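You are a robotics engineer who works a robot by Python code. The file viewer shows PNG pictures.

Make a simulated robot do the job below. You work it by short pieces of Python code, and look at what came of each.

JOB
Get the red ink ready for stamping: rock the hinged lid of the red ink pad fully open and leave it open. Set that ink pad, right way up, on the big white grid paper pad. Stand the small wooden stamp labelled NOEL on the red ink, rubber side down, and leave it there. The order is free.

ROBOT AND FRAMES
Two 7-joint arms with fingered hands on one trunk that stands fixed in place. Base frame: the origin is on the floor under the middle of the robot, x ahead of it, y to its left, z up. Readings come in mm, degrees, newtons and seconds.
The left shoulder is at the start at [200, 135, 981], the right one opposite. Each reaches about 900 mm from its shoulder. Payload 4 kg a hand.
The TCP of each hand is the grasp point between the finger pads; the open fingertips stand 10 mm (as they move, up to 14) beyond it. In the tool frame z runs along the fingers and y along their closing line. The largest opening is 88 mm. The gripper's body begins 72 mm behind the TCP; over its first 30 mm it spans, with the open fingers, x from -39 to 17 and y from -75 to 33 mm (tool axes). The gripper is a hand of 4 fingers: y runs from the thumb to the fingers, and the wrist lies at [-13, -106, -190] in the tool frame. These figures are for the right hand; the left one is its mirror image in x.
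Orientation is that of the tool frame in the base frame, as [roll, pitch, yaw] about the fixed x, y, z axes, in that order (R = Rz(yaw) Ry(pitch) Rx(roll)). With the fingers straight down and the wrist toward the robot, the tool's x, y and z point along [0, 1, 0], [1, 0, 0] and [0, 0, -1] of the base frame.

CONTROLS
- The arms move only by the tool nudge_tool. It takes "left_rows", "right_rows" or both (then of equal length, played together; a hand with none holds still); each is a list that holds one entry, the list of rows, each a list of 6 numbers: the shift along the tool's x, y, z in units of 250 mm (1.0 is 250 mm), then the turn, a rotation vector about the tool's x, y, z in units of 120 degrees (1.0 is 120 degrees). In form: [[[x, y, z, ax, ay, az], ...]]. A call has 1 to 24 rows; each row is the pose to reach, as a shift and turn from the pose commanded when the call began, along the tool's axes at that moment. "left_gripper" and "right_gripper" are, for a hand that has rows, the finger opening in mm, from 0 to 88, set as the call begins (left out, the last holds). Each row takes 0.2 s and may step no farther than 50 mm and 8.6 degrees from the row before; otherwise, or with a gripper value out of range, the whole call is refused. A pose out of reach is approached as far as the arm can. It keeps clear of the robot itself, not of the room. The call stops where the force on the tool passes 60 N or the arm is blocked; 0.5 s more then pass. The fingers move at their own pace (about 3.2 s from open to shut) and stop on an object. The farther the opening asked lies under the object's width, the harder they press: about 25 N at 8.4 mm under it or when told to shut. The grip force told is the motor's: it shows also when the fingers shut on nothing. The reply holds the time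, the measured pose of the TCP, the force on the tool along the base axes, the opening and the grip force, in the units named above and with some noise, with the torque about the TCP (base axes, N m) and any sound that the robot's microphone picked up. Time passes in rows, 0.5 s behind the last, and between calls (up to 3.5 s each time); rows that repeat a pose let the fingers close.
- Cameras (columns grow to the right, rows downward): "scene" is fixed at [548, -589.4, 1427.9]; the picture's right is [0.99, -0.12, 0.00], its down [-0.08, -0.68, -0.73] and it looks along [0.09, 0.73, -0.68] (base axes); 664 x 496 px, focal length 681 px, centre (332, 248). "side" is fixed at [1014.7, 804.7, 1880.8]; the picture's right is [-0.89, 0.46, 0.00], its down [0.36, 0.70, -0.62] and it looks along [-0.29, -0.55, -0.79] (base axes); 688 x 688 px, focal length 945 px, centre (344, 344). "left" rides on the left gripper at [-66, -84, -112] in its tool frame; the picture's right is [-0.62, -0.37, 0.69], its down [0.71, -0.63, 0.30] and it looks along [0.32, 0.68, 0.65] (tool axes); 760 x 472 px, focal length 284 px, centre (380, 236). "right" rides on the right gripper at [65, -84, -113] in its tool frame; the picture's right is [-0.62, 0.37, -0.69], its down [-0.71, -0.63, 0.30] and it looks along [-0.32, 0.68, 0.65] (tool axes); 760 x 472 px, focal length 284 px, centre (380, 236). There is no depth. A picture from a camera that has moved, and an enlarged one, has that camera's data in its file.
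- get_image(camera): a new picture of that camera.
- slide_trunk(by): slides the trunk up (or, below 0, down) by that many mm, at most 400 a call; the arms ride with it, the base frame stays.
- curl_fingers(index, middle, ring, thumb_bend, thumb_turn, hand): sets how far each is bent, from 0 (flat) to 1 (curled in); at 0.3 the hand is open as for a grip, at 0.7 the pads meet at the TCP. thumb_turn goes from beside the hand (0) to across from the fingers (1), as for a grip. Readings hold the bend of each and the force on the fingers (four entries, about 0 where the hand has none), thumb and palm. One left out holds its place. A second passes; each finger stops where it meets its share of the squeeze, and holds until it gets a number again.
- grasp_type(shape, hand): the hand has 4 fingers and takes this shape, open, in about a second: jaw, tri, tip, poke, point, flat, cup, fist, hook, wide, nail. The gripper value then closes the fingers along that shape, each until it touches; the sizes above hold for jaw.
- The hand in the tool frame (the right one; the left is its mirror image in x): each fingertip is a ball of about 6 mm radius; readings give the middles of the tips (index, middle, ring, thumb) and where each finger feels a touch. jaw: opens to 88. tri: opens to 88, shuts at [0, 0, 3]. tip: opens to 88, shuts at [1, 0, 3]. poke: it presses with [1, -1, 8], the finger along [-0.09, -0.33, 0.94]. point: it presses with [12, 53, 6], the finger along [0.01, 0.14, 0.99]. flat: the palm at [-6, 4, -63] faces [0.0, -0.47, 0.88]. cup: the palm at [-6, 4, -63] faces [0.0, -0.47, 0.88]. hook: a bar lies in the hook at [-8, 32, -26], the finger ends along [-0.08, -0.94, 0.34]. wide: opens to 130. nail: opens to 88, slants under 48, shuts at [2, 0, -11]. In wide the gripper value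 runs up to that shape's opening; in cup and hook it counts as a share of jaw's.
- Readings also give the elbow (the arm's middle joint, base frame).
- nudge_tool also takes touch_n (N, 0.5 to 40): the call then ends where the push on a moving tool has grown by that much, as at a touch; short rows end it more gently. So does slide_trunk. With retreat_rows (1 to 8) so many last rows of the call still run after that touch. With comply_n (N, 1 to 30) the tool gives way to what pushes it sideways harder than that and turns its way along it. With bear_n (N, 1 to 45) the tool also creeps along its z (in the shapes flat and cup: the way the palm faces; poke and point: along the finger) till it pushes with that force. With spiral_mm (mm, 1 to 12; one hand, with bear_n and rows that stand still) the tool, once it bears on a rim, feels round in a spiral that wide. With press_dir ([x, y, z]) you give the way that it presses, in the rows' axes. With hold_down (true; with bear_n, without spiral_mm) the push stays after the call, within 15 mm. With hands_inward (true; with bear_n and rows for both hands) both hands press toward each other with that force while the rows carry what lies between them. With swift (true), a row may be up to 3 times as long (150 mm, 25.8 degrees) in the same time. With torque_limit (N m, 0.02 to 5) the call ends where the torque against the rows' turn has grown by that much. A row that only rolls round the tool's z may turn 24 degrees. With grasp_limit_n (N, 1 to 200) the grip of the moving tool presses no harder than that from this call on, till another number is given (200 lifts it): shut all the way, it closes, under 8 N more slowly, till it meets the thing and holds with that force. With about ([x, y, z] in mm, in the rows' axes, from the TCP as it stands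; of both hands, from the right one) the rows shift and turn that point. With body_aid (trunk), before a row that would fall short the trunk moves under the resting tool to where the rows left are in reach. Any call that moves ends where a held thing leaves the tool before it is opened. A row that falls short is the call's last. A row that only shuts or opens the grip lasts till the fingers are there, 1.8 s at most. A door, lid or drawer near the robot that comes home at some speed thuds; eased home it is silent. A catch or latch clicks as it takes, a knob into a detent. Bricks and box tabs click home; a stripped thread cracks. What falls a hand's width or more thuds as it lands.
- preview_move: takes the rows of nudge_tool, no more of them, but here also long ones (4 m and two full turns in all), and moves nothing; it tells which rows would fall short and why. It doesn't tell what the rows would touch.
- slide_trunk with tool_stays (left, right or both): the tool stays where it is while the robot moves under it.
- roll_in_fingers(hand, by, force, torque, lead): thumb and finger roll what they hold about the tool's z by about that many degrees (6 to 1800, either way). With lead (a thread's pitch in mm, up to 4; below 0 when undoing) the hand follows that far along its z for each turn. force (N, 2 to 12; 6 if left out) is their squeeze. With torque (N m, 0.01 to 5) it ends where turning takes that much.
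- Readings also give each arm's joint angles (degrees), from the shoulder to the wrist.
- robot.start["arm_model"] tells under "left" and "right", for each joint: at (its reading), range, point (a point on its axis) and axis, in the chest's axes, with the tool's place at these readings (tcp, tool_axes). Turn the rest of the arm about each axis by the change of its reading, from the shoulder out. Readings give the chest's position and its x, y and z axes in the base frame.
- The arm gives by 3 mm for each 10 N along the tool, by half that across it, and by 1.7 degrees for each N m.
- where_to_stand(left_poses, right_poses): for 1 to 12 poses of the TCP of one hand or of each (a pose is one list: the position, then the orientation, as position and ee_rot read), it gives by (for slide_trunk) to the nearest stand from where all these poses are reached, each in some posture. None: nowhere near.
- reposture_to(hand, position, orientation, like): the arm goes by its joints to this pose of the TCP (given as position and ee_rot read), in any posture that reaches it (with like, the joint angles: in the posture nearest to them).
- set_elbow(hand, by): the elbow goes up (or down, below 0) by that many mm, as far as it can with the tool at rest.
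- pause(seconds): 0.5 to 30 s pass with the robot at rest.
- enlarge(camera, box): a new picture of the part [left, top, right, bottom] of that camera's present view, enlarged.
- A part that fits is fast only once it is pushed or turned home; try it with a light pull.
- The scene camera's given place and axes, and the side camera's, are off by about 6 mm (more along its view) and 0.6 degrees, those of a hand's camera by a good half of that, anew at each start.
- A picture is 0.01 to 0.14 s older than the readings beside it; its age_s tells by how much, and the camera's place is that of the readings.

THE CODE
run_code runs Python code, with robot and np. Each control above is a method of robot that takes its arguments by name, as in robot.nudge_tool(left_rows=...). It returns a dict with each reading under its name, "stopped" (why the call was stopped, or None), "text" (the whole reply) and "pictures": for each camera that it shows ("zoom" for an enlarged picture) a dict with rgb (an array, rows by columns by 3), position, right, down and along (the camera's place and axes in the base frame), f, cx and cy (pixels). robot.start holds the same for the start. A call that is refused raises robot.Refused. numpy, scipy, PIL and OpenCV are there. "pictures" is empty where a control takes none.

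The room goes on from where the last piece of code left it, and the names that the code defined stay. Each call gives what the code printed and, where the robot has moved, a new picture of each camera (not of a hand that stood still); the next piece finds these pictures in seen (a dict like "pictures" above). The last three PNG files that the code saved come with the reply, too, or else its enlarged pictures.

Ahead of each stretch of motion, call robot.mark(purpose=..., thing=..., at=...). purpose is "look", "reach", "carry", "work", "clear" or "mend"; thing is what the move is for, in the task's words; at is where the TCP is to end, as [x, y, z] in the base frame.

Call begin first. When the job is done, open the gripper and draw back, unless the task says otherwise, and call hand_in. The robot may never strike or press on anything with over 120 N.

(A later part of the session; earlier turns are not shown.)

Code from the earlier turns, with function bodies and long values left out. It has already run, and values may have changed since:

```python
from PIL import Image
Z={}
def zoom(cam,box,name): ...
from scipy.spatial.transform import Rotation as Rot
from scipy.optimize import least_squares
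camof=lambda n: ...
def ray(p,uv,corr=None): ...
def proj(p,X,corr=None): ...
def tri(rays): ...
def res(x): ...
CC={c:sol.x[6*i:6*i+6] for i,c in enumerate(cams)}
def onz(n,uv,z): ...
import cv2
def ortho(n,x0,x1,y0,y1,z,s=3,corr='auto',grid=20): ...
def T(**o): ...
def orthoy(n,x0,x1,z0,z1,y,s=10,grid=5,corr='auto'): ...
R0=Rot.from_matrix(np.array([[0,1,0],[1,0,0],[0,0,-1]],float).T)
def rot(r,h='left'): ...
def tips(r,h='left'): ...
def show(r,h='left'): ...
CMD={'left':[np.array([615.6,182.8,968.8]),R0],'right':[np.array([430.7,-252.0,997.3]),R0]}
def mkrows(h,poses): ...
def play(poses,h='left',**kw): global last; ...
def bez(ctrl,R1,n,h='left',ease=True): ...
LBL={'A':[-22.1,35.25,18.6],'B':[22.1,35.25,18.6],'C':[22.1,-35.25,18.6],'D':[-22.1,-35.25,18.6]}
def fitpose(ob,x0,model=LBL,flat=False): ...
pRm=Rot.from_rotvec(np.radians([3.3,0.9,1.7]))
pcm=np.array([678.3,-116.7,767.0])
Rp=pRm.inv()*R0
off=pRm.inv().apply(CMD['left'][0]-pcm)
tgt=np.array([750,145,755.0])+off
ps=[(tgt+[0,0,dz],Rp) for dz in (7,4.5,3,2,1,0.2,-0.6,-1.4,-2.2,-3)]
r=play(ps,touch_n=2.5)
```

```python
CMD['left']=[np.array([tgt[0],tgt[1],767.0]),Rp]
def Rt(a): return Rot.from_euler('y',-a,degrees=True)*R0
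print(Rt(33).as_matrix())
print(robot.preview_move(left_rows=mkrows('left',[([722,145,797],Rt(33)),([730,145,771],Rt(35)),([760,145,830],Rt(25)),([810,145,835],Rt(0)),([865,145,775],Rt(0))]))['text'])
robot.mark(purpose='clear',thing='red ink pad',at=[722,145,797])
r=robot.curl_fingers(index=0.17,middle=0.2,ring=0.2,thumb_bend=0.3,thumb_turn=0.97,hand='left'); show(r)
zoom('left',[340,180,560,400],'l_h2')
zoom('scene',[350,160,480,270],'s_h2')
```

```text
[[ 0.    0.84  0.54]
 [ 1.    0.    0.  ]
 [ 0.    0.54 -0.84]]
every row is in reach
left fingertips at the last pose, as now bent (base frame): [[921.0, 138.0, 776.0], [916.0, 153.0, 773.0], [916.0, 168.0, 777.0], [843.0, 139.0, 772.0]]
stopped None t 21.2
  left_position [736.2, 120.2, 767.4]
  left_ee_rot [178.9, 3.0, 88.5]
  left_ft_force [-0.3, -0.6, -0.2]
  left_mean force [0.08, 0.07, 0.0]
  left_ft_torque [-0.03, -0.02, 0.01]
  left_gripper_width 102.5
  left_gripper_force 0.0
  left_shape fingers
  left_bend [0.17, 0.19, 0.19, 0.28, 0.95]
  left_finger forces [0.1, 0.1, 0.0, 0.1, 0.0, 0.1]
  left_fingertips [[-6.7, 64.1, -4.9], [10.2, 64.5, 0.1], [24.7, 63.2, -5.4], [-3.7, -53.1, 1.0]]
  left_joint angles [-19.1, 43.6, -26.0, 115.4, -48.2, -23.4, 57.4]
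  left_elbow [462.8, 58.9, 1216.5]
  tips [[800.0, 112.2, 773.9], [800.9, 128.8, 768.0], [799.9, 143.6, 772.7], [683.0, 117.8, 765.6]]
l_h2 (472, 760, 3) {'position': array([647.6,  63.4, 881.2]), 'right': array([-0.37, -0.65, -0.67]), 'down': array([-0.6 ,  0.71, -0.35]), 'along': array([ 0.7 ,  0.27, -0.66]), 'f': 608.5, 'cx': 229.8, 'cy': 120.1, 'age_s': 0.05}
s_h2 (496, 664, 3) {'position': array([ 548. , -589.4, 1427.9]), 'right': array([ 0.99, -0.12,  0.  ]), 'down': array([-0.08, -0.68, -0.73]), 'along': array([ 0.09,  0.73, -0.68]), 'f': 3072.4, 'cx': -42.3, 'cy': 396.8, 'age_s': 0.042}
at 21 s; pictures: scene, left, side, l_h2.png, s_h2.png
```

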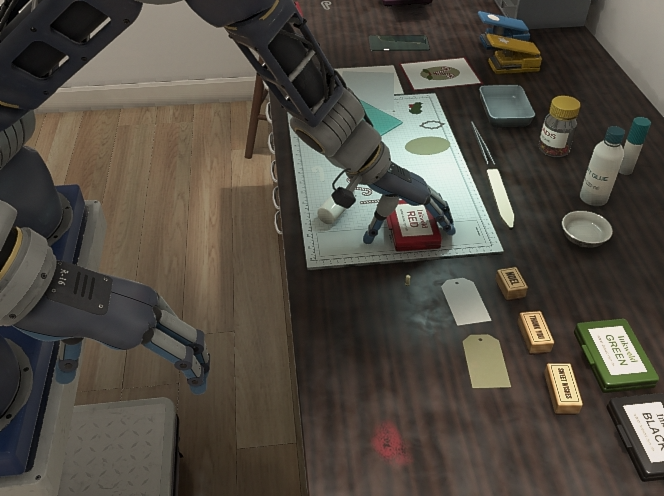

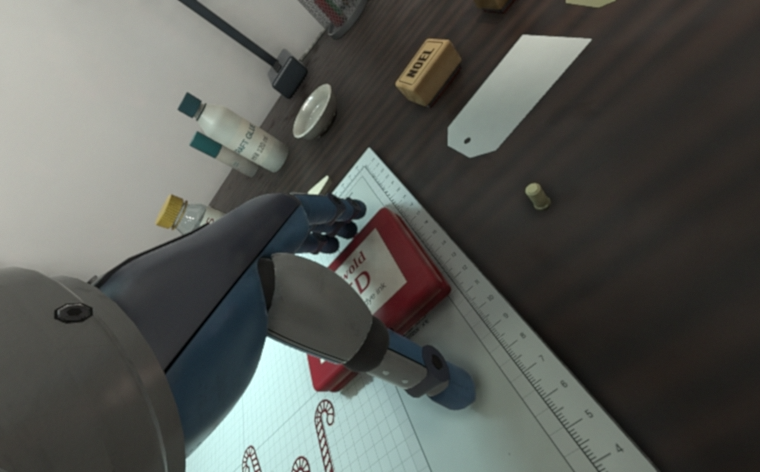

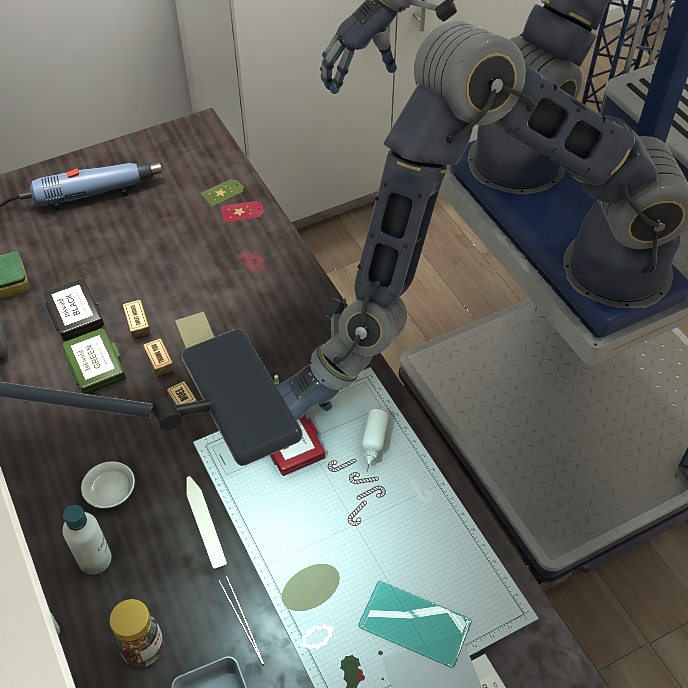

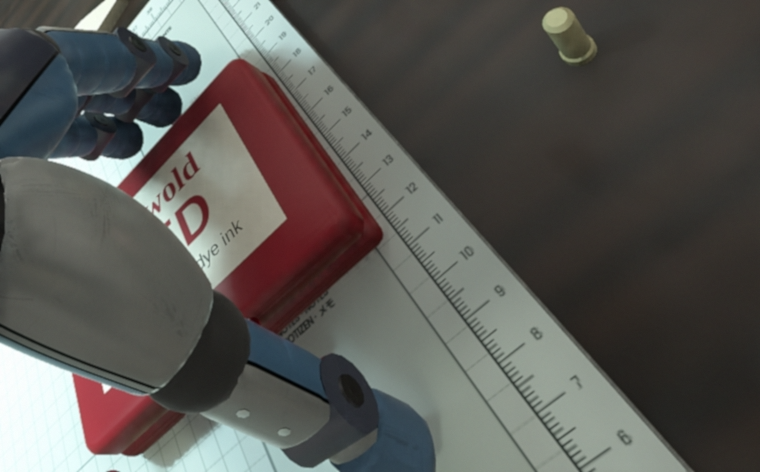

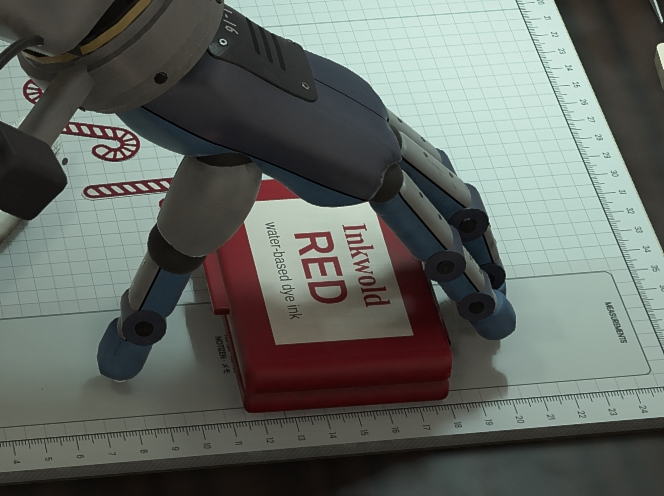

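```python
pc,pR=fitpose([('l_h2','C',(220,103)),('l_h2','D',(287,218)),('l_h2','A',(103,394)),('s_h2','C',(413,335)),('s_h2','D',(276,345))],[750,145,755],flat=True)
ps=bez([[736,128,790],[724,145,798]],Rt(33),8)
ft=np.array(r['left_fingertips'])
for p,R in ps: print((p+R.apply(ft))[[1,3]].round(0).tolist())
robot.mark(purpose='reach',thing='lid of the red ink pad',at=[728,145,771])
r=play(ps)
r=robot.grasp_type(shape='nail',hand='left'); show(r)
ps=bez([[717,145,788]],Rt(35),8)
r=play(ps,left_gripper=28); show(r)
zoom('left',[300,180,520,400],'l_h2')
zoom('scene',[335,160,465,270],'s_h2')
zoom('side',[250,370,370,490],'d_h2')
```

```text
fit [752.31 144.38 754.32] [ 0.   -0.   -0.57] res [-2.2  0.6 -2.5 -1.4  0.9 -0.9 -1.7  1.8 -2.2  2.   0.  -0. ]
[[801.0, 131.0, 773.0], [684.0, 120.0, 766.0]]
[[801.0, 133.0, 782.0], [684.0, 122.0, 767.0]]
[[799.0, 136.0, 793.0], [683.0, 124.0, 769.0]]
[[795.0, 140.0, 804.0], [683.0, 127.0, 770.0]]
[[791.0, 145.0, 815.0], [682.0, 131.0, 770.0]]
[[786.0, 149.0, 824.0], [681.0, 136.0, 770.0]]
[[781.0, 153.0, 830.0], [680.0, 139.0, 769.0]]
[[778.0, 155.0, 833.0], [680.0, 141.0, 768.0]]
stopped None t 24.1
  left_position [723.0, 142.7, 798.6]
  left_ee_rot [147.1, 0.1, 90.1]
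  left_ft_force [0.3, -0.1, 0.4]
  left_ft_torque [-0.01, 0.02, 0.0]
  left_gripper_width 76.6
  left_gripper_force 0.0
  left_shape nail
  left_bend [0.31, 0.9, 0.91, 0.36, 0.98]
  left_finger forces [0.0, 0.1, 0.1, 0.1, 0.0, 0.0]
  left_fingertips [[-0.6, 50.4, 1.9], [7.8, -3.4, -34.7], [20.7, -6.0, -41.2], [-0.2, -50.2, 0.8]]
  left_joint angles [-31.5, 53.2, -40.3, 133.2, -7.0, -69.5, 33.5]
  left_elbow [475.0, -4.0, 1176.2]
  tips [[766.3, 142.2, 824.4], [701.3, 150.5, 825.9], [695.5, 163.4, 829.9], [681.3, 142.4, 770.7]]
stopped None t 26.3
  left_position [717.1, 144.2, 788.2]
  left_ee_rot [145.1, 0.1, 89.9]
  left_ft_force [-0.2, -0.5, 0.3]
  left_ft_torque [-0.01, -0.02, -0.01]
  left_gripper_width 29.0
  left_gripper_force 0.1
  left_shape nail
  left_bend [0.68, 0.93, 0.95, 0.5, 1.0]
  left_finger forces [0.0, 0.0, 0.0, 0.1, 0.0, 0.0]
  left_fingertips [[-0.4, 19.6, -11.2], [8.3, -3.3, -39.7], [20.9, -6.0, -46.4], [-0.6, -20.9, -12.3]]
  left_joint angles [-31.0, 55.9, -39.0, 134.1, -4.1, -74.3, 32.9]
  left_elbow [481.4, -7.4, 1159.1]
  left joints allow a turn about the tool's z of [270.0, -340.0]
  tips [[726.8, 143.8, 808.6], [691.7, 152.6, 818.9], [685.7, 165.2, 822.8], [692.9, 143.6, 786.3]]
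l_h2 (472, 760, 3) {'position': array([585.1,  79.2, 833.5]), 'right': array([ 0.09, -0.62, -0.78]), 'down': array([-0.34,  0.71, -0.61]), 'along': array([ 0.93,  0.32, -0.15]), 'f': 608.5, 'cx': 315.6, 'cy': 120.1, 'age_s': 0.049}
s_h2 (496, 664, 3) {'position': array([ 548. , -589.4, 1427.9]), 'right': array([ 0.99, -0.12,  0.  ]), 'down': array([-0.08, -0.68, -0.73]), 'along': array([ 0.09,  0.73, -0.68]), 'f': 3072.4, 'cx': 25.4, 'cy': 396.8, 'age_s': 0.041}
d_h2 (688, 688, 3) {'position': array([1014.7,  804.7, 1880.8]), 'right': array([-0.89,  0.46,  0.  ]), 'down': array([ 0.36,  0.7 , -0.62]), 'along': array([-0.29, -0.55, -0.79]), 'f': 5418.8, 'cx': 538.9, 'cy': -149.1, 'age_s': 0.018}
at 26 s; pictures: scene, left, side, l_h2.png, s_h2.png, d_h2.png
```

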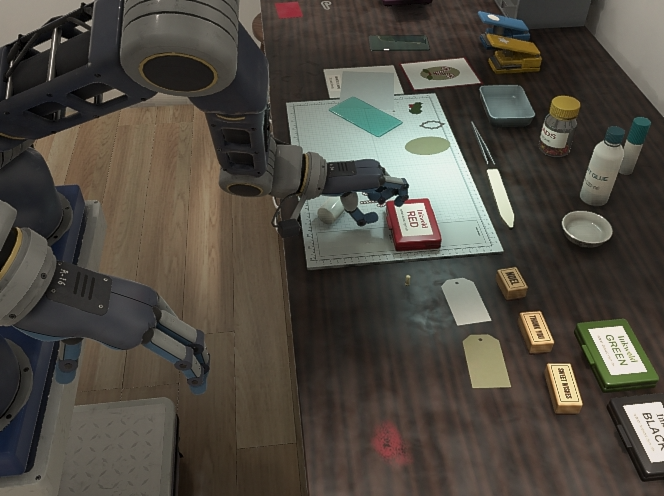

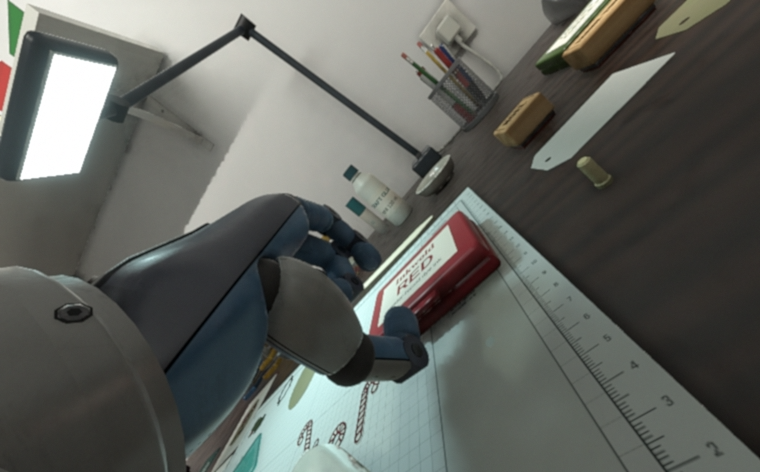

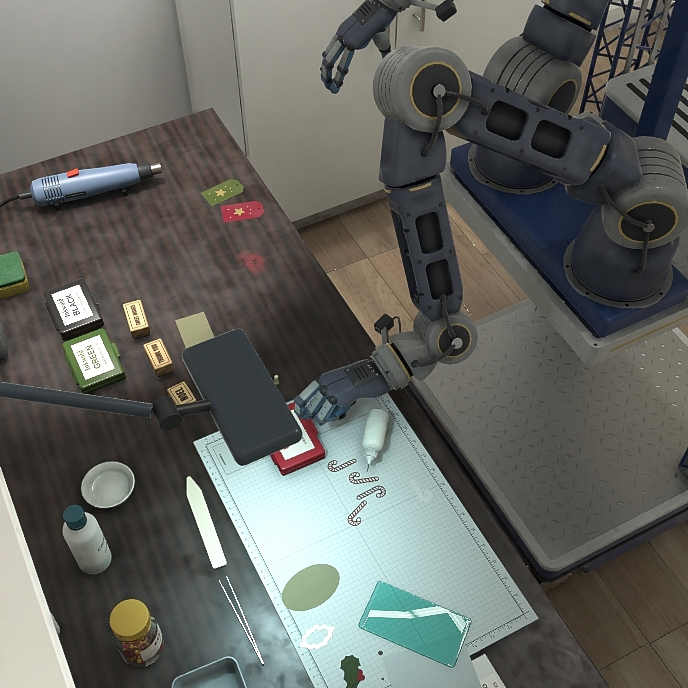

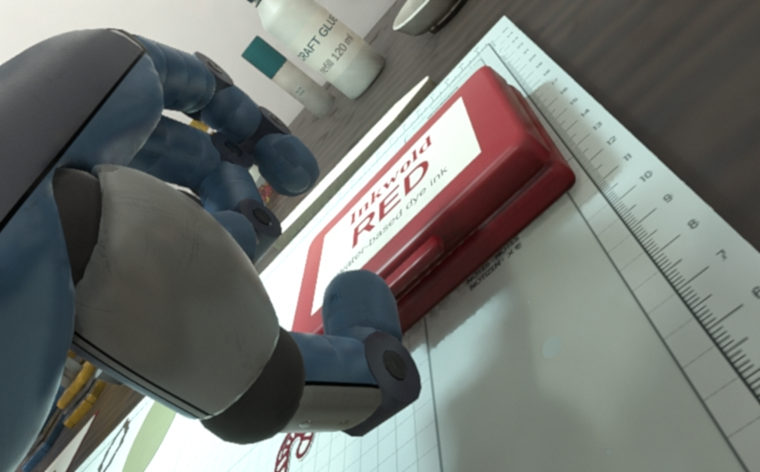

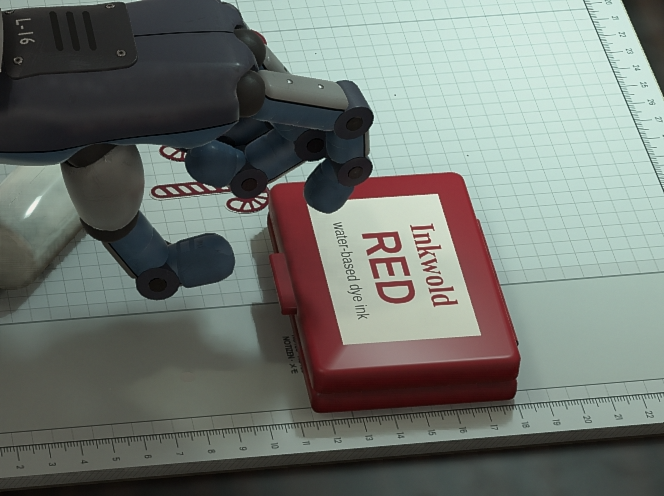

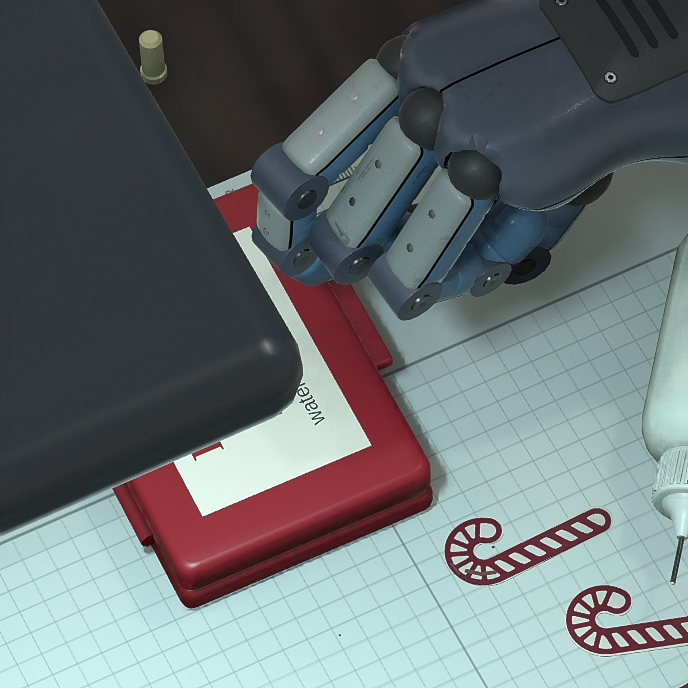

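```python
pc,pR=fitpose([('l_h2','C',(461,96)),('l_h2','D',(482,151)),('l_h2','A',(311,316)),('l_h2','B',(325,235))],[750,145,755],flat=True)
pc2,pR2=fitpose([('s_h2','C',(481,335)),('s_h2','D',(343,345)),('s_h2','B',(439,194)),('d_h2','A',(371,444)),('d_h2','B',(203,517))],[750,145,755],flat=True)
j1,_=T(l_h2=(394,364),s_h2=(157,284)); print('thumb IP near side',j1,_)
print('far side',onz('d_h2',(527,266),j1[2]))
print('thumb tip',T(l_h2=(356,299),s_h2=(214,256)))
print('index tip',T(l_h2=(294,171),s_h2=(323,194)))
print('index dip',T(s_h2=(353,171),l_h2=(275,119)),'far',onz('d_h2',(302,257),820))
zoom('left',[375,270,465,390],'l_h3')
def orthox(n,y0,y1,z0,z1,x,s=10,grid=5):
    p=Z[n]; c=CC[camof(n)]
    ys=np.arange(y1,y0,-1/s); zs=np.arange(z1,z0,-1/s)
    Y,Zz=np.meshgrid(ys,zs)
    G=np.stack([np.full(Y.shape,x),Y,Zz],-1).reshape(-1,3)
    uv=proj(p,G,c).reshape(len(zs),len(ys),2).astype(np.float32)
    im=cv2.remap(p['rgb'],uv[...,0],uv[...,1],cv2.INTER_CUBIC)
    im=(255*(im/255.)**0.5).astype(np.uint8)
    for y in np.arange(np.ceil((y0+1)/grid)*grid,y1,grid):
        u=int(round((y1-y)*s)); im[::6,u]=(255,255,0); cv2.putText(im,str(int(y)),(u+2,12),0,0.35,(255,255,0))
    for z in np.arange(np.ceil((z0+1)/grid)*grid,z1,grid):
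        v=int(round((z1-z)*s)); im[v,::6]=(255,255,0); cv2.putText(im,str(int(z)),(2,v-2),0,0.35,(255,255,0))
    return im
Image.fromarray(orthox('l_h3',105,165,748,780,pc[0]-38,s=15)).save('o1.png')
Image.fromarray(np.hstack([orthoy('s_h2',655,750,765,835,143.6,s=7),orthoy('l_h2',655,750,765,835,143.6,s=7)])).save('o2.png')
```

```text
fit [755.17 143.93 755.46] [ 0.   -0.   -1.11] res [ 0.5 -0.4 -0.5  0.   0.1 -0.2  0.1  0.8  0.  -0. ]
fit [753.14 143.78 755.62] [ 0.    0.   -1.15] res [ 0.4  0.4  0.5 -0.3 -1.1 -0.1  0.5  1.  -0.6 -1.   0.   0. ]
thumb IP near side [674.9  137.57 780.47] [0.0, 0.0]
far side [677.18 154.86 780.47]
thumb tip (array([693.94, 142.68, 785.95]), [0.0, 0.0])
index tip (array([728.01, 143.29, 807.78]), [0.0, 0.0])
index dip (array([735.92, 138.52, 819.72]), [0.4, 0.4]) far [734.95 151.6  820.  ]
l_h3 (472, 760, 3) {'position': array([585.1,  79.2, 833.5]), 'right': array([ 0.09, -0.62, -0.78]), 'down': array([-0.34,  0.71, -0.61]), 'along': array([ 0.93,  0.32, -0.15]), 'f': 1115.5, 'cx': 222.7, 'cy': -133.7, 'age_s': 0.049}
at 26 s; pictures: l_h3.png, o1.png, o2.png
```

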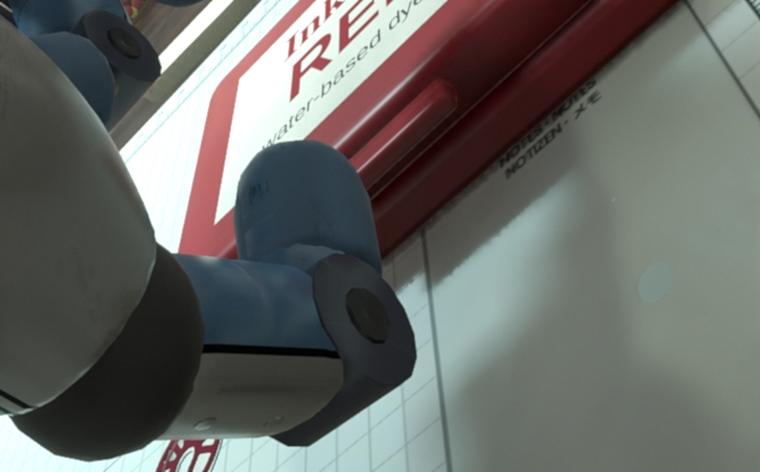

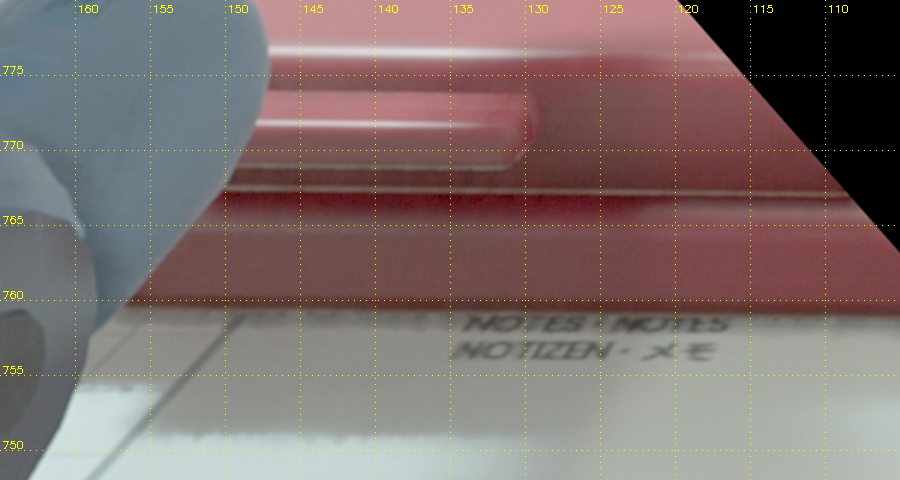

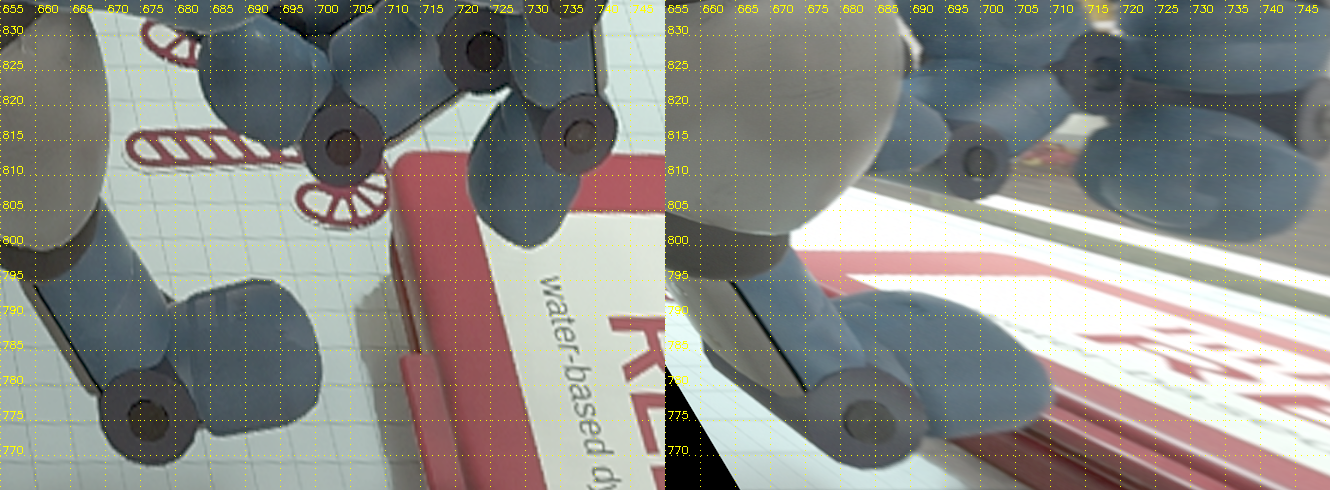

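```python
r=play(bez([[733,145,783]],Rt(30),6),left_gripper=58); show(r)
zoom('left',[330,220,530,420],'l_h2')
zoom('scene',[335,160,465,270],'s_h2')
Image.fromarray(orthoy('s_h2',655,790,750,835,144,s=7)).save('o2.png')
```

```text
stopped None t 27.8
  left_position [731.8, 143.8, 783.1]
  left_ee_rot [149.8, -0.1, 89.9]
  left_ft_force [0.2, -0.2, -0.5]
  left_ft_torque [0.0, 0.03, 0.01]
  left_gripper_width 57.4
  left_gripper_force 0.0
  left_shape nail
  left_bend [0.47, 0.93, 0.95, 0.38, 1.0]
  left_finger forces [0.0, 0.0, 0.1, 0.0, 0.0, 0.0]
  left_fingertips [[-0.6, 34.0, -4.6], [8.3, -3.3, -39.7], [20.9, -6.0, -46.4], [-0.1, -35.2, -5.8]]
  left_joint angles [-30.4, 54.4, -39.3, 130.1, -8.4, -65.6, 33.9]
  left_elbow [478.3, -0.2, 1167.9]
  left joints allow a turn about the tool's z of [280.0, -70.0]
  tips [[758.9, 143.1, 804.2], [709.0, 152.1, 815.8], [703.3, 164.7, 820.2], [698.5, 143.8, 770.4]]
l_h2 (472, 760, 3) {'position': array([602.4,  79.4, 839.2]), 'right': array([ 0.03, -0.62, -0.78]), 'down': array([-0.39,  0.72, -0.58]), 'along': array([ 0.92,  0.32, -0.22]), 'f': 669.3, 'cx': 262.0, 'cy': 37.8, 'age_s': 0.049}
s_h2 (496, 664, 3) {'position': array([ 548. , -589.4, 1427.9]), 'right': array([ 0.99, -0.12,  0.  ]), 'down': array([-0.08, -0.68, -0.73]), 'along': array([ 0.09,  0.73, -0.68]), 'f': 3072.4, 'cx': 25.4, 'cy': 396.8, 'age_s': 0.041}
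at 28 s; pictures: scene, left, side, l_h2.png, s_h2.png, o2.png
```

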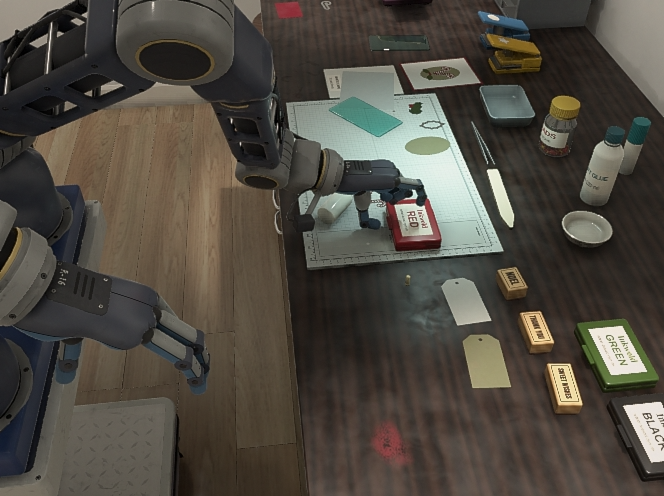

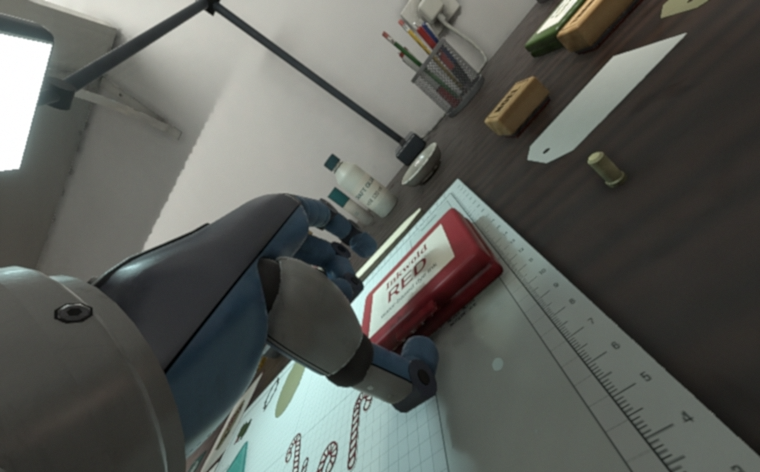

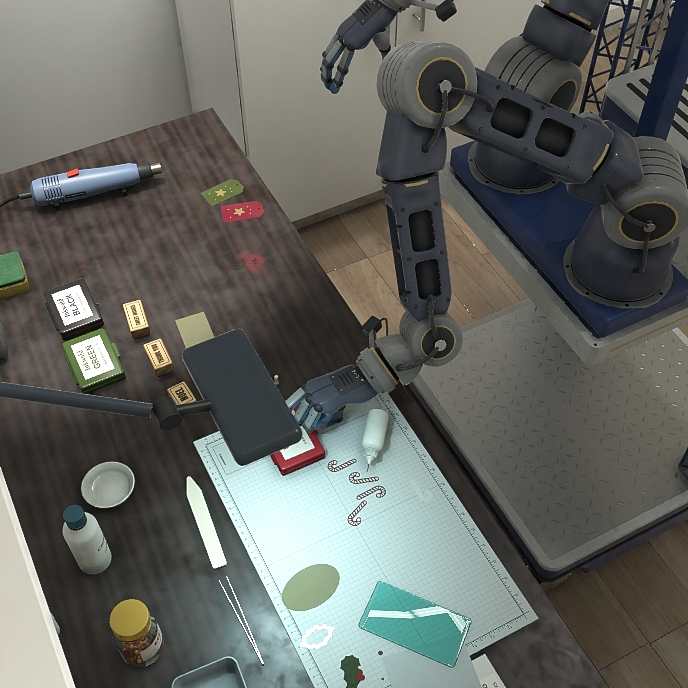

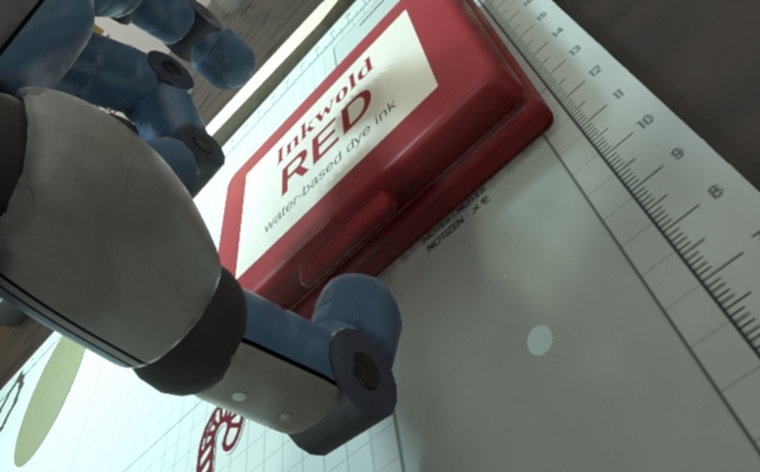

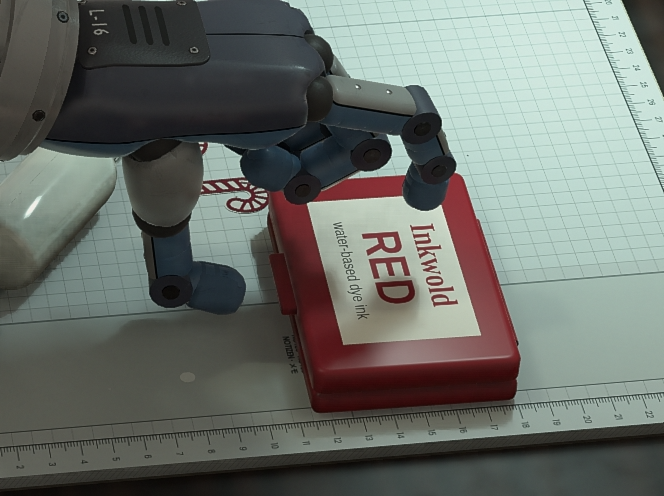

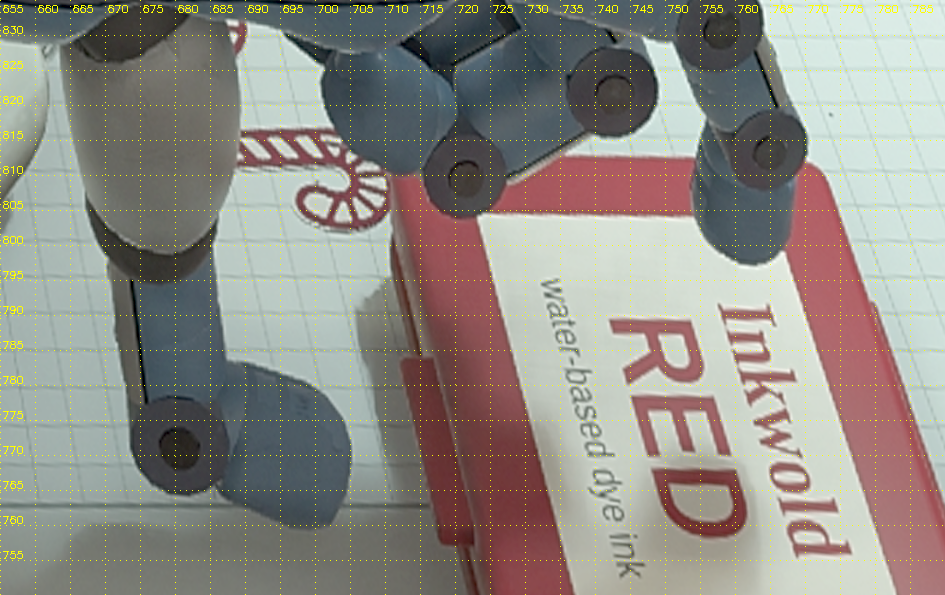

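```python
th=np.array([-0.1,-35.2,-5.8])
def tp(x,z,a,y=145.0): return (np.array([x,y,z])-Rt(a).apply(th),Rt(a))
ps=[tp(x,z,30) for x,z in [(701.5,768),(703.5,766),(705,764.5),(706,763.6),(706.5,762.9),(706.5,762.2),(706.5,761.5),(706.5,760.8),(706.5,760.1),(706.5,759.4),(706.5,760.2)]]
r=play(ps,touch_n=1.5,retreat_rows=1); show(r)
zoom('left',[330,220,530,420],'l_h2')
zoom('scene',[335,160,465,270],'s_h2')
```

```text
stopped None t 30.5
  left_position [738.7, 143.3, 775.1]
  left_ee_rot [149.9, 0.0, 89.9]
  left_ft_force [0.7, -0.6, 0.7]
  left_ft_torque [0.04, 0.06, -0.02]
  left_gripper_width 58.0
  left_gripper_force 0.1
  left_shape nail
  left_bend [0.47, 0.93, 0.95, 0.38, 1.0]
  left_finger forces [0.0, 0.0, 0.1, 0.0, 1.0, 0.0]
  left_fingertips [[-0.6, 34.0, -4.6], [8.3, -3.3, -39.7], [20.9, -6.0, -46.4], [-0.6, -34.6, -5.5]]
  left_touch [None, None, None, [0.3, -39.2, 0.6]]
  left_joint angles [-29.8, 55.7, -38.6, 128.4, -7.8, -65.1, 34.0]
  left_elbow [488.1, -2.3, 1159.7]
  left joints allow a turn about the tool's z of [280.0, -70.0]
  tips [[765.8, 142.7, 796.1], [715.9, 151.6, 807.8], [710.3, 164.2, 812.2], [706.0, 142.8, 762.5]]
l_h2 (472, 760, 3) {'position': array([609.4,  77.9, 832.7]), 'right': array([ 0.03, -0.62, -0.78]), 'down': array([-0.39,  0.72, -0.58]), 'along': array([ 0.92,  0.32, -0.22]), 'f': 669.3, 'cx': 262.0, 'cy': 37.8, 'age_s': 0.035}
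s_h2 (496, 664, 3) {'position': array([ 548. , -589.4, 1427.9]), 'right': array([ 0.99, -0.12,  0.  ]), 'down': array([-0.08, -0.68, -0.73]), 'along': array([ 0.09,  0.73, -0.68]), 'f': 3072.4, 'cx': 25.4, 'cy': 396.8, 'age_s': 0.027}
at 31 s; pictures: scene, left, side, l_h2.png, s_h2.png
```

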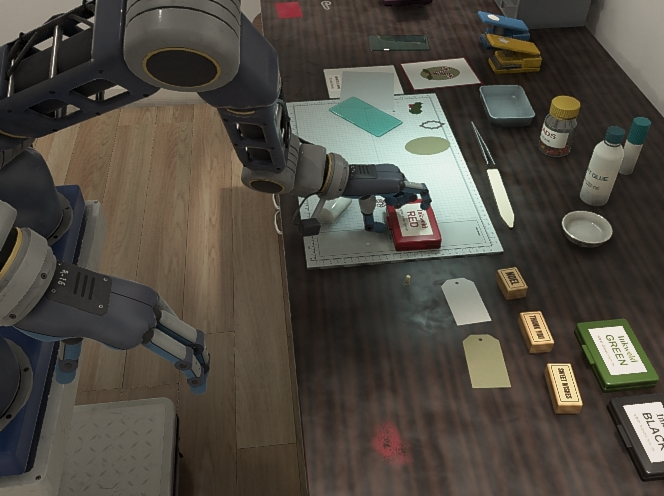

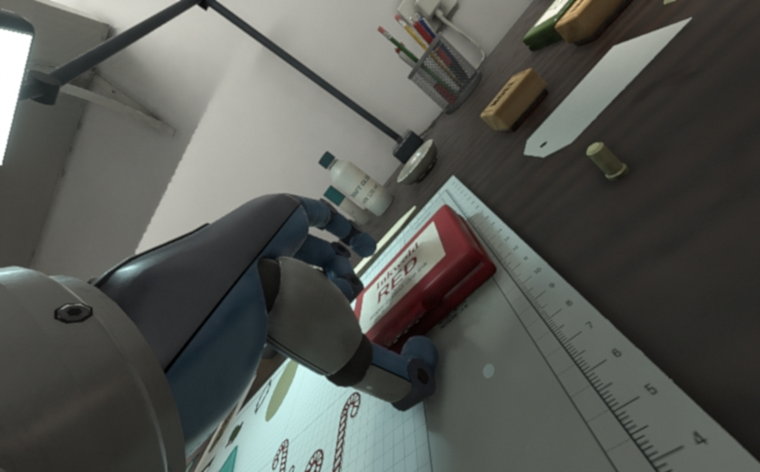

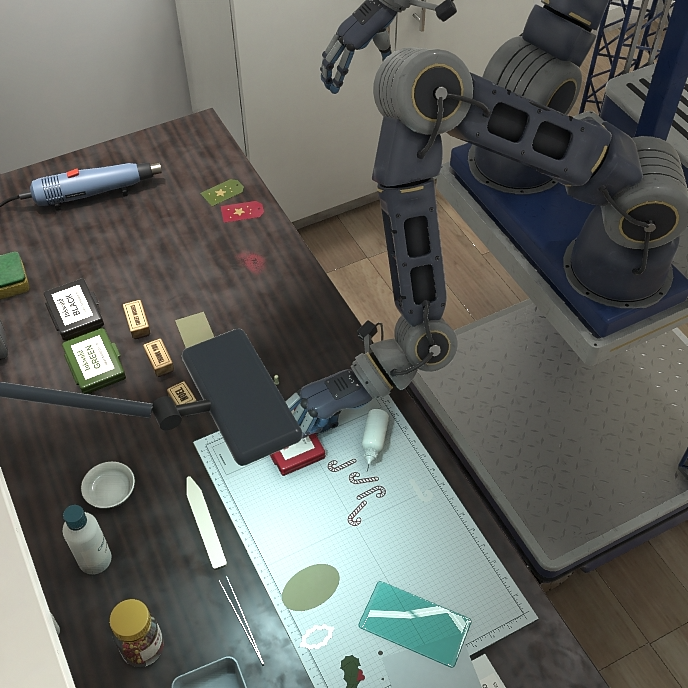

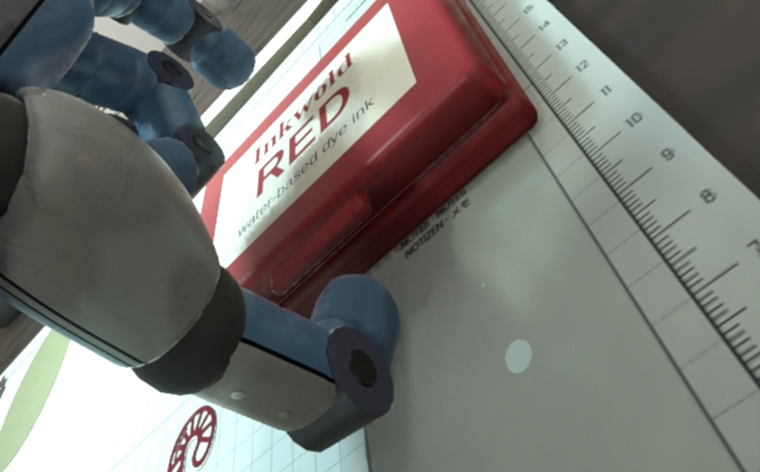

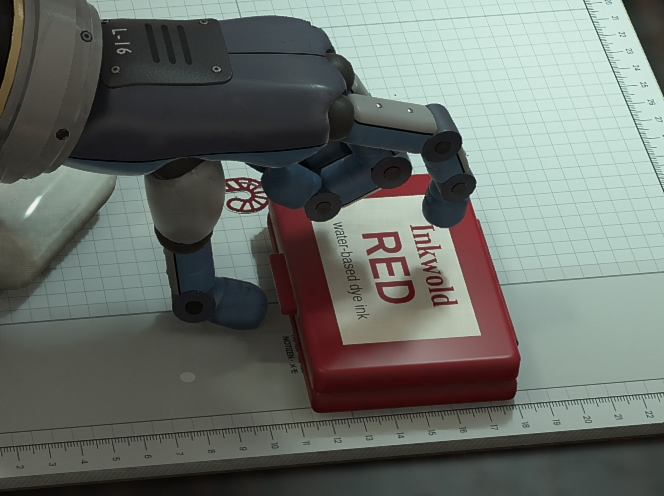

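```python
H=np.array([788.0,764.6])
def arc(t,u,w,a,dx=0.8,dz=-0.6):
    c,s=np.cos(np.radians(t)),np.sin(np.radians(t))
    return tp(H[0]-u*c+w*s+dx,H[1]+u*s+w*c+dz,a,y=145.5)
ps=[tp(708,761.6,30,145.5),tp(711,761.7,30,145.5),tp(713.5,761.7,30,145.5),tp(715,761.9,30,145.5)]+[arc(t,73.6,-2,30) for t in (2,4.5,8,12,16,20,24)]
robot.mark(purpose='work',thing='lid of the red ink pad',at=[float(v) for v in ps[-1][0]])
r=play(ps); show(r); print([l for l in r['text'].split('\n') if 'sound' in l or 'hear' in l])
zoom('left',[330,200,560,430],'l_h2')
zoom('scene',[335,160,465,270],'s_h2')
zoom('side',[250,380,350,480],'d_h2')
```

```text
stopped None t 33.1
  left_position [753.1, 145.0, 808.2]
  left_ee_rot [149.8, 0.0, 89.9]
  left_ft_force [0.0, 0.2, 0.2]
  left_ft_torque [0.01, 0.03, 0.0]
  left_gripper_width 58.0
  left_gripper_force 0.0
  left_shape nail
  left_bend [0.47, 0.93, 0.95, 0.38, 1.0]
  left_finger forces [0.0, 0.0, 0.0, 0.1, 0.0, 0.0]
  left_fingertips [[-0.6, 34.0, -4.6], [8.3, -3.3, -39.7], [20.9, -6.0, -46.4], [-0.6, -34.6, -5.5]]
  left_joint angles [-29.9, 50.7, -40.0, 126.9, -11.0, -59.7, 34.1]
  left_elbow [467.2, 5.1, 1184.1]
  left joints allow a turn about the tool's z of [330.0, -70.0]
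  tips [[780.2, 144.4, 829.3], [730.3, 153.3, 840.9], [724.6, 165.9, 845.3], [720.4, 144.5, 795.5]]
[]
l_h2 (472, 760, 3) {'position': array([624.6,  80.8, 864.2]), 'right': array([ 0.03, -0.62, -0.78]), 'down': array([-0.39,  0.71, -0.58]), 'along': array([ 0.92,  0.32, -0.22]), 'f': 582.0, 'cx': 246.6, 'cy': 73.9, 'age_s': 0.032}
s_h2 (496, 664, 3) {'position': array([ 548. , -589.4, 1427.9]), 'right': array([ 0.99, -0.12,  0.  ]), 'down': array([-0.08, -0.68, -0.73]), 'along': array([ 0.09,  0.73, -0.68]), 'f': 3072.4, 'cx': 25.4, 'cy': 396.8, 'age_s': 0.023}
d_h2 (688, 688, 3) {'position': array([1014.7,  804.7, 1880.8]), 'right': array([-0.89,  0.46,  0.  ]), 'down': array([ 0.36,  0.7 , -0.62]), 'along': array([-0.29, -0.55, -0.79]), 'f': 6502.5, 'cx': 646.7, 'cy': -247.7, 'age_s': 0.033}
at 33 s; pictures: scene, left, side, l_h2.png, s_h2.png, d_h2.png
```

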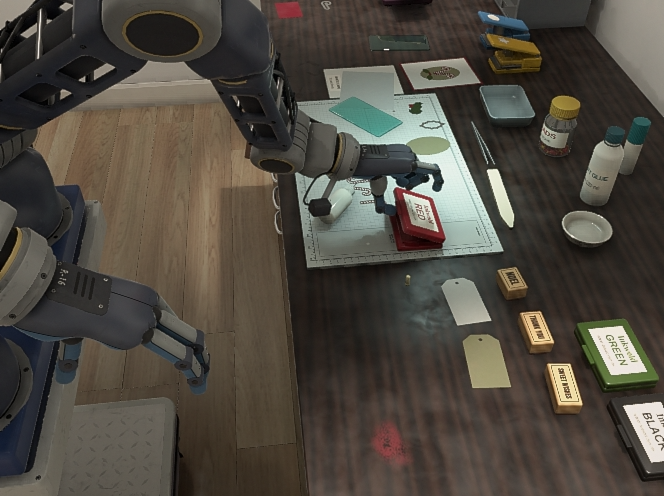

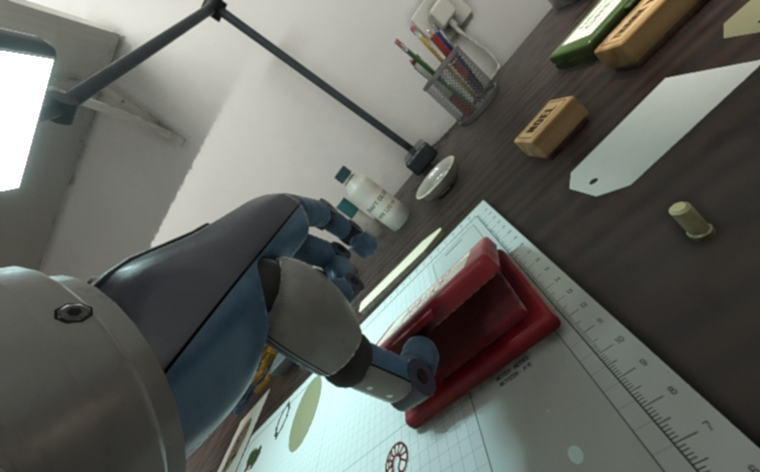

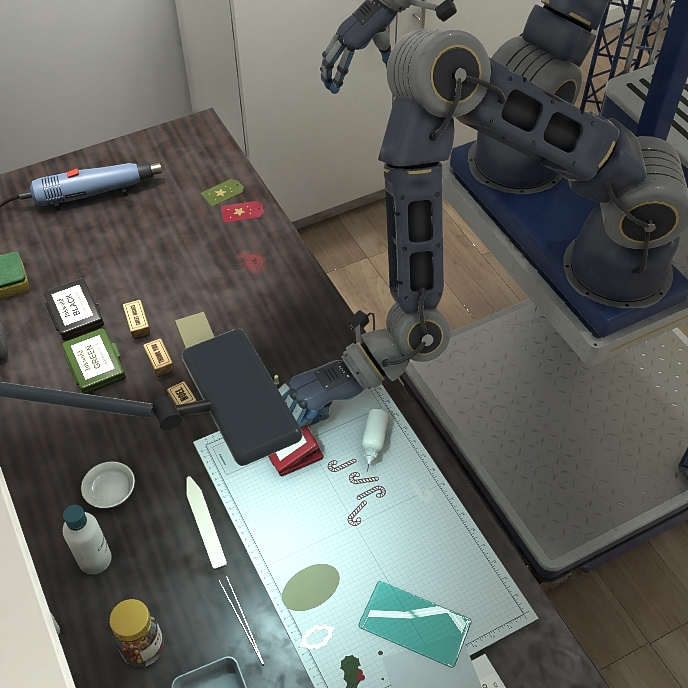

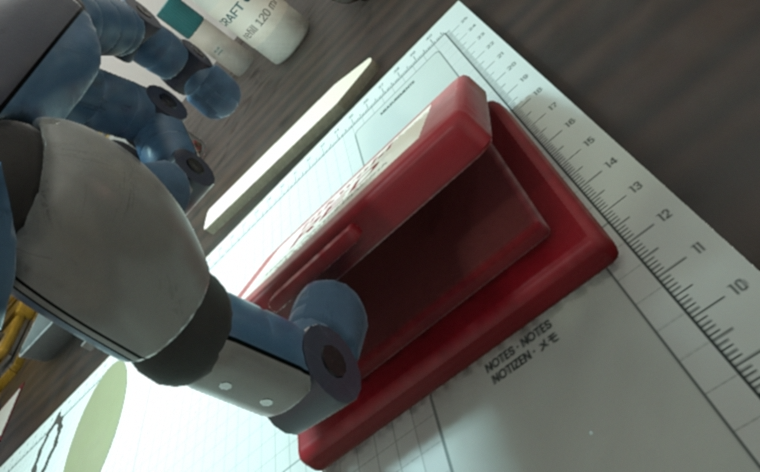

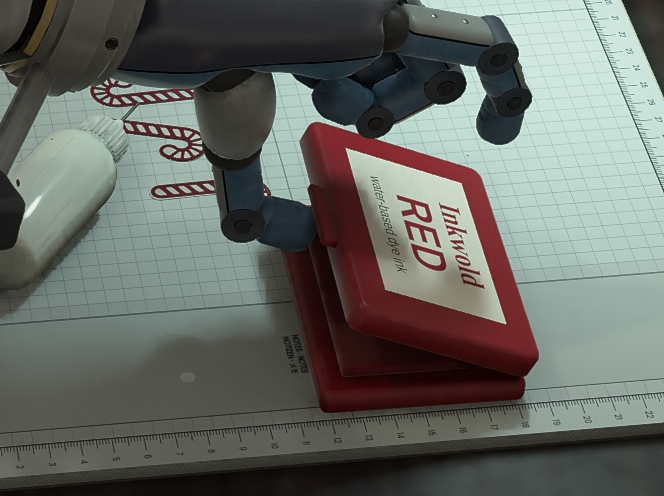

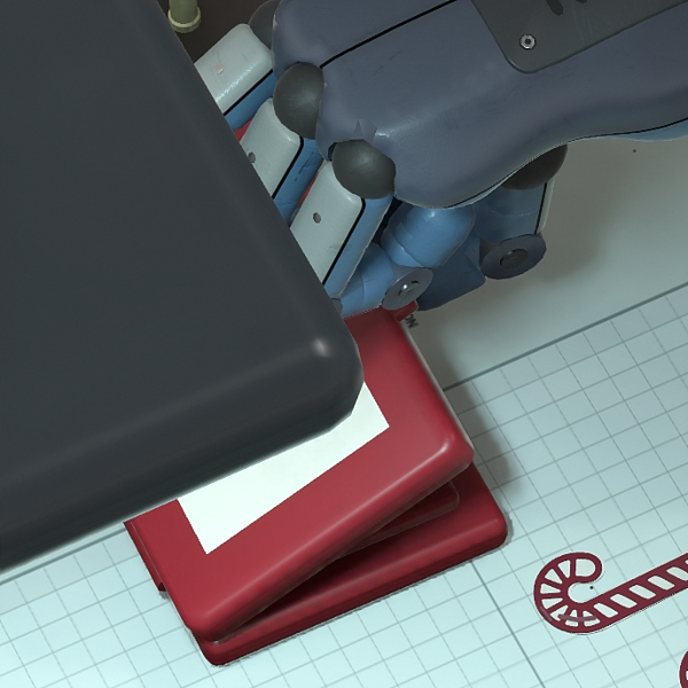

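```python
HL=np.array([34.8,0,9.2])
def lidpt(p,t): return HL+Rot.from_euler('y',t,degrees=True).apply(np.array(p)-HL)
def fitlid(ob,x0,z=755.5):
    def f(x):
        R=Rot.from_euler('z',x[2],degrees=True)
        return np.concatenate([proj(Z[n],np.r_[x[:2],z]+R.apply(lidpt(LBL[k],x[3])),CC[camof(n)])-uv for n,k,uv in ob])
    s=least_squares(f,x0); print('x,y,yaw,lid',s.x,'res',s.fun.round(1)); return s.x
x=fitlid([('s_h2','A',(346,149)),('s_h2','B',(463,183)),('s_h2','C',(507,324)),('s_h2','D',(384,290)),('d_h2','A',(390,426)),('d_h2','B',(207,554))],[755,144,-1,25])
H=np.array([x[0]+34.8,764.7]); v=np.array([720.4,795.5])-H
c,s=np.cos(np.radians(x[3])),np.sin(np.radians(x[3])); print('thumb u,w',v@[-c,s],v@[s,c])
ps=[arc(t,u,w,a) for t,u,w,a in [(27,75,-2.5,28),(32,74.2,-2.8,25),(38,73.5,-3,21),(45,73,-3.5,17),(52,72.3,-4,12.5),(58,71.5,-4.5,8.5),(62,71,-5,6)]]
for p,R in ps: print(p+R.apply(th))
print(robot.preview_move(left_rows=mkrows('left',ps+[([812,145,817],Rt(-15)),([835,145,795],Rt(-20)),([845,145,762],Rt(-20))]))['text'])
```

```text
x,y,yaw,lid [755.87 143.54  -1.12  23.87] res [-0.6 -0.5 -1.3  0.  -0.3  0.2  1.   0.1  0.2  0.7 -0.8 -0.6]
thumb u,w 76.72128184808108 -0.2755892217873752
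[723.51 145.5  795.92]
[727.06 145.5  801.05]
[731.7  145.5  806.99]
[737.37 145.5  813.24]
[743.8  145.5  818.61]
[749.76 145.5  822.35]
[753.72 145.5  824.44]
every row is in reach
left fingertips at the last pose, as now bent (base frame): [[879.0, 144.0, 758.0], [855.0, 152.0, 803.0], [855.0, 165.0, 811.0], [814.0, 144.0, 782.0]]
at 33 s; pictures: scene, side
```

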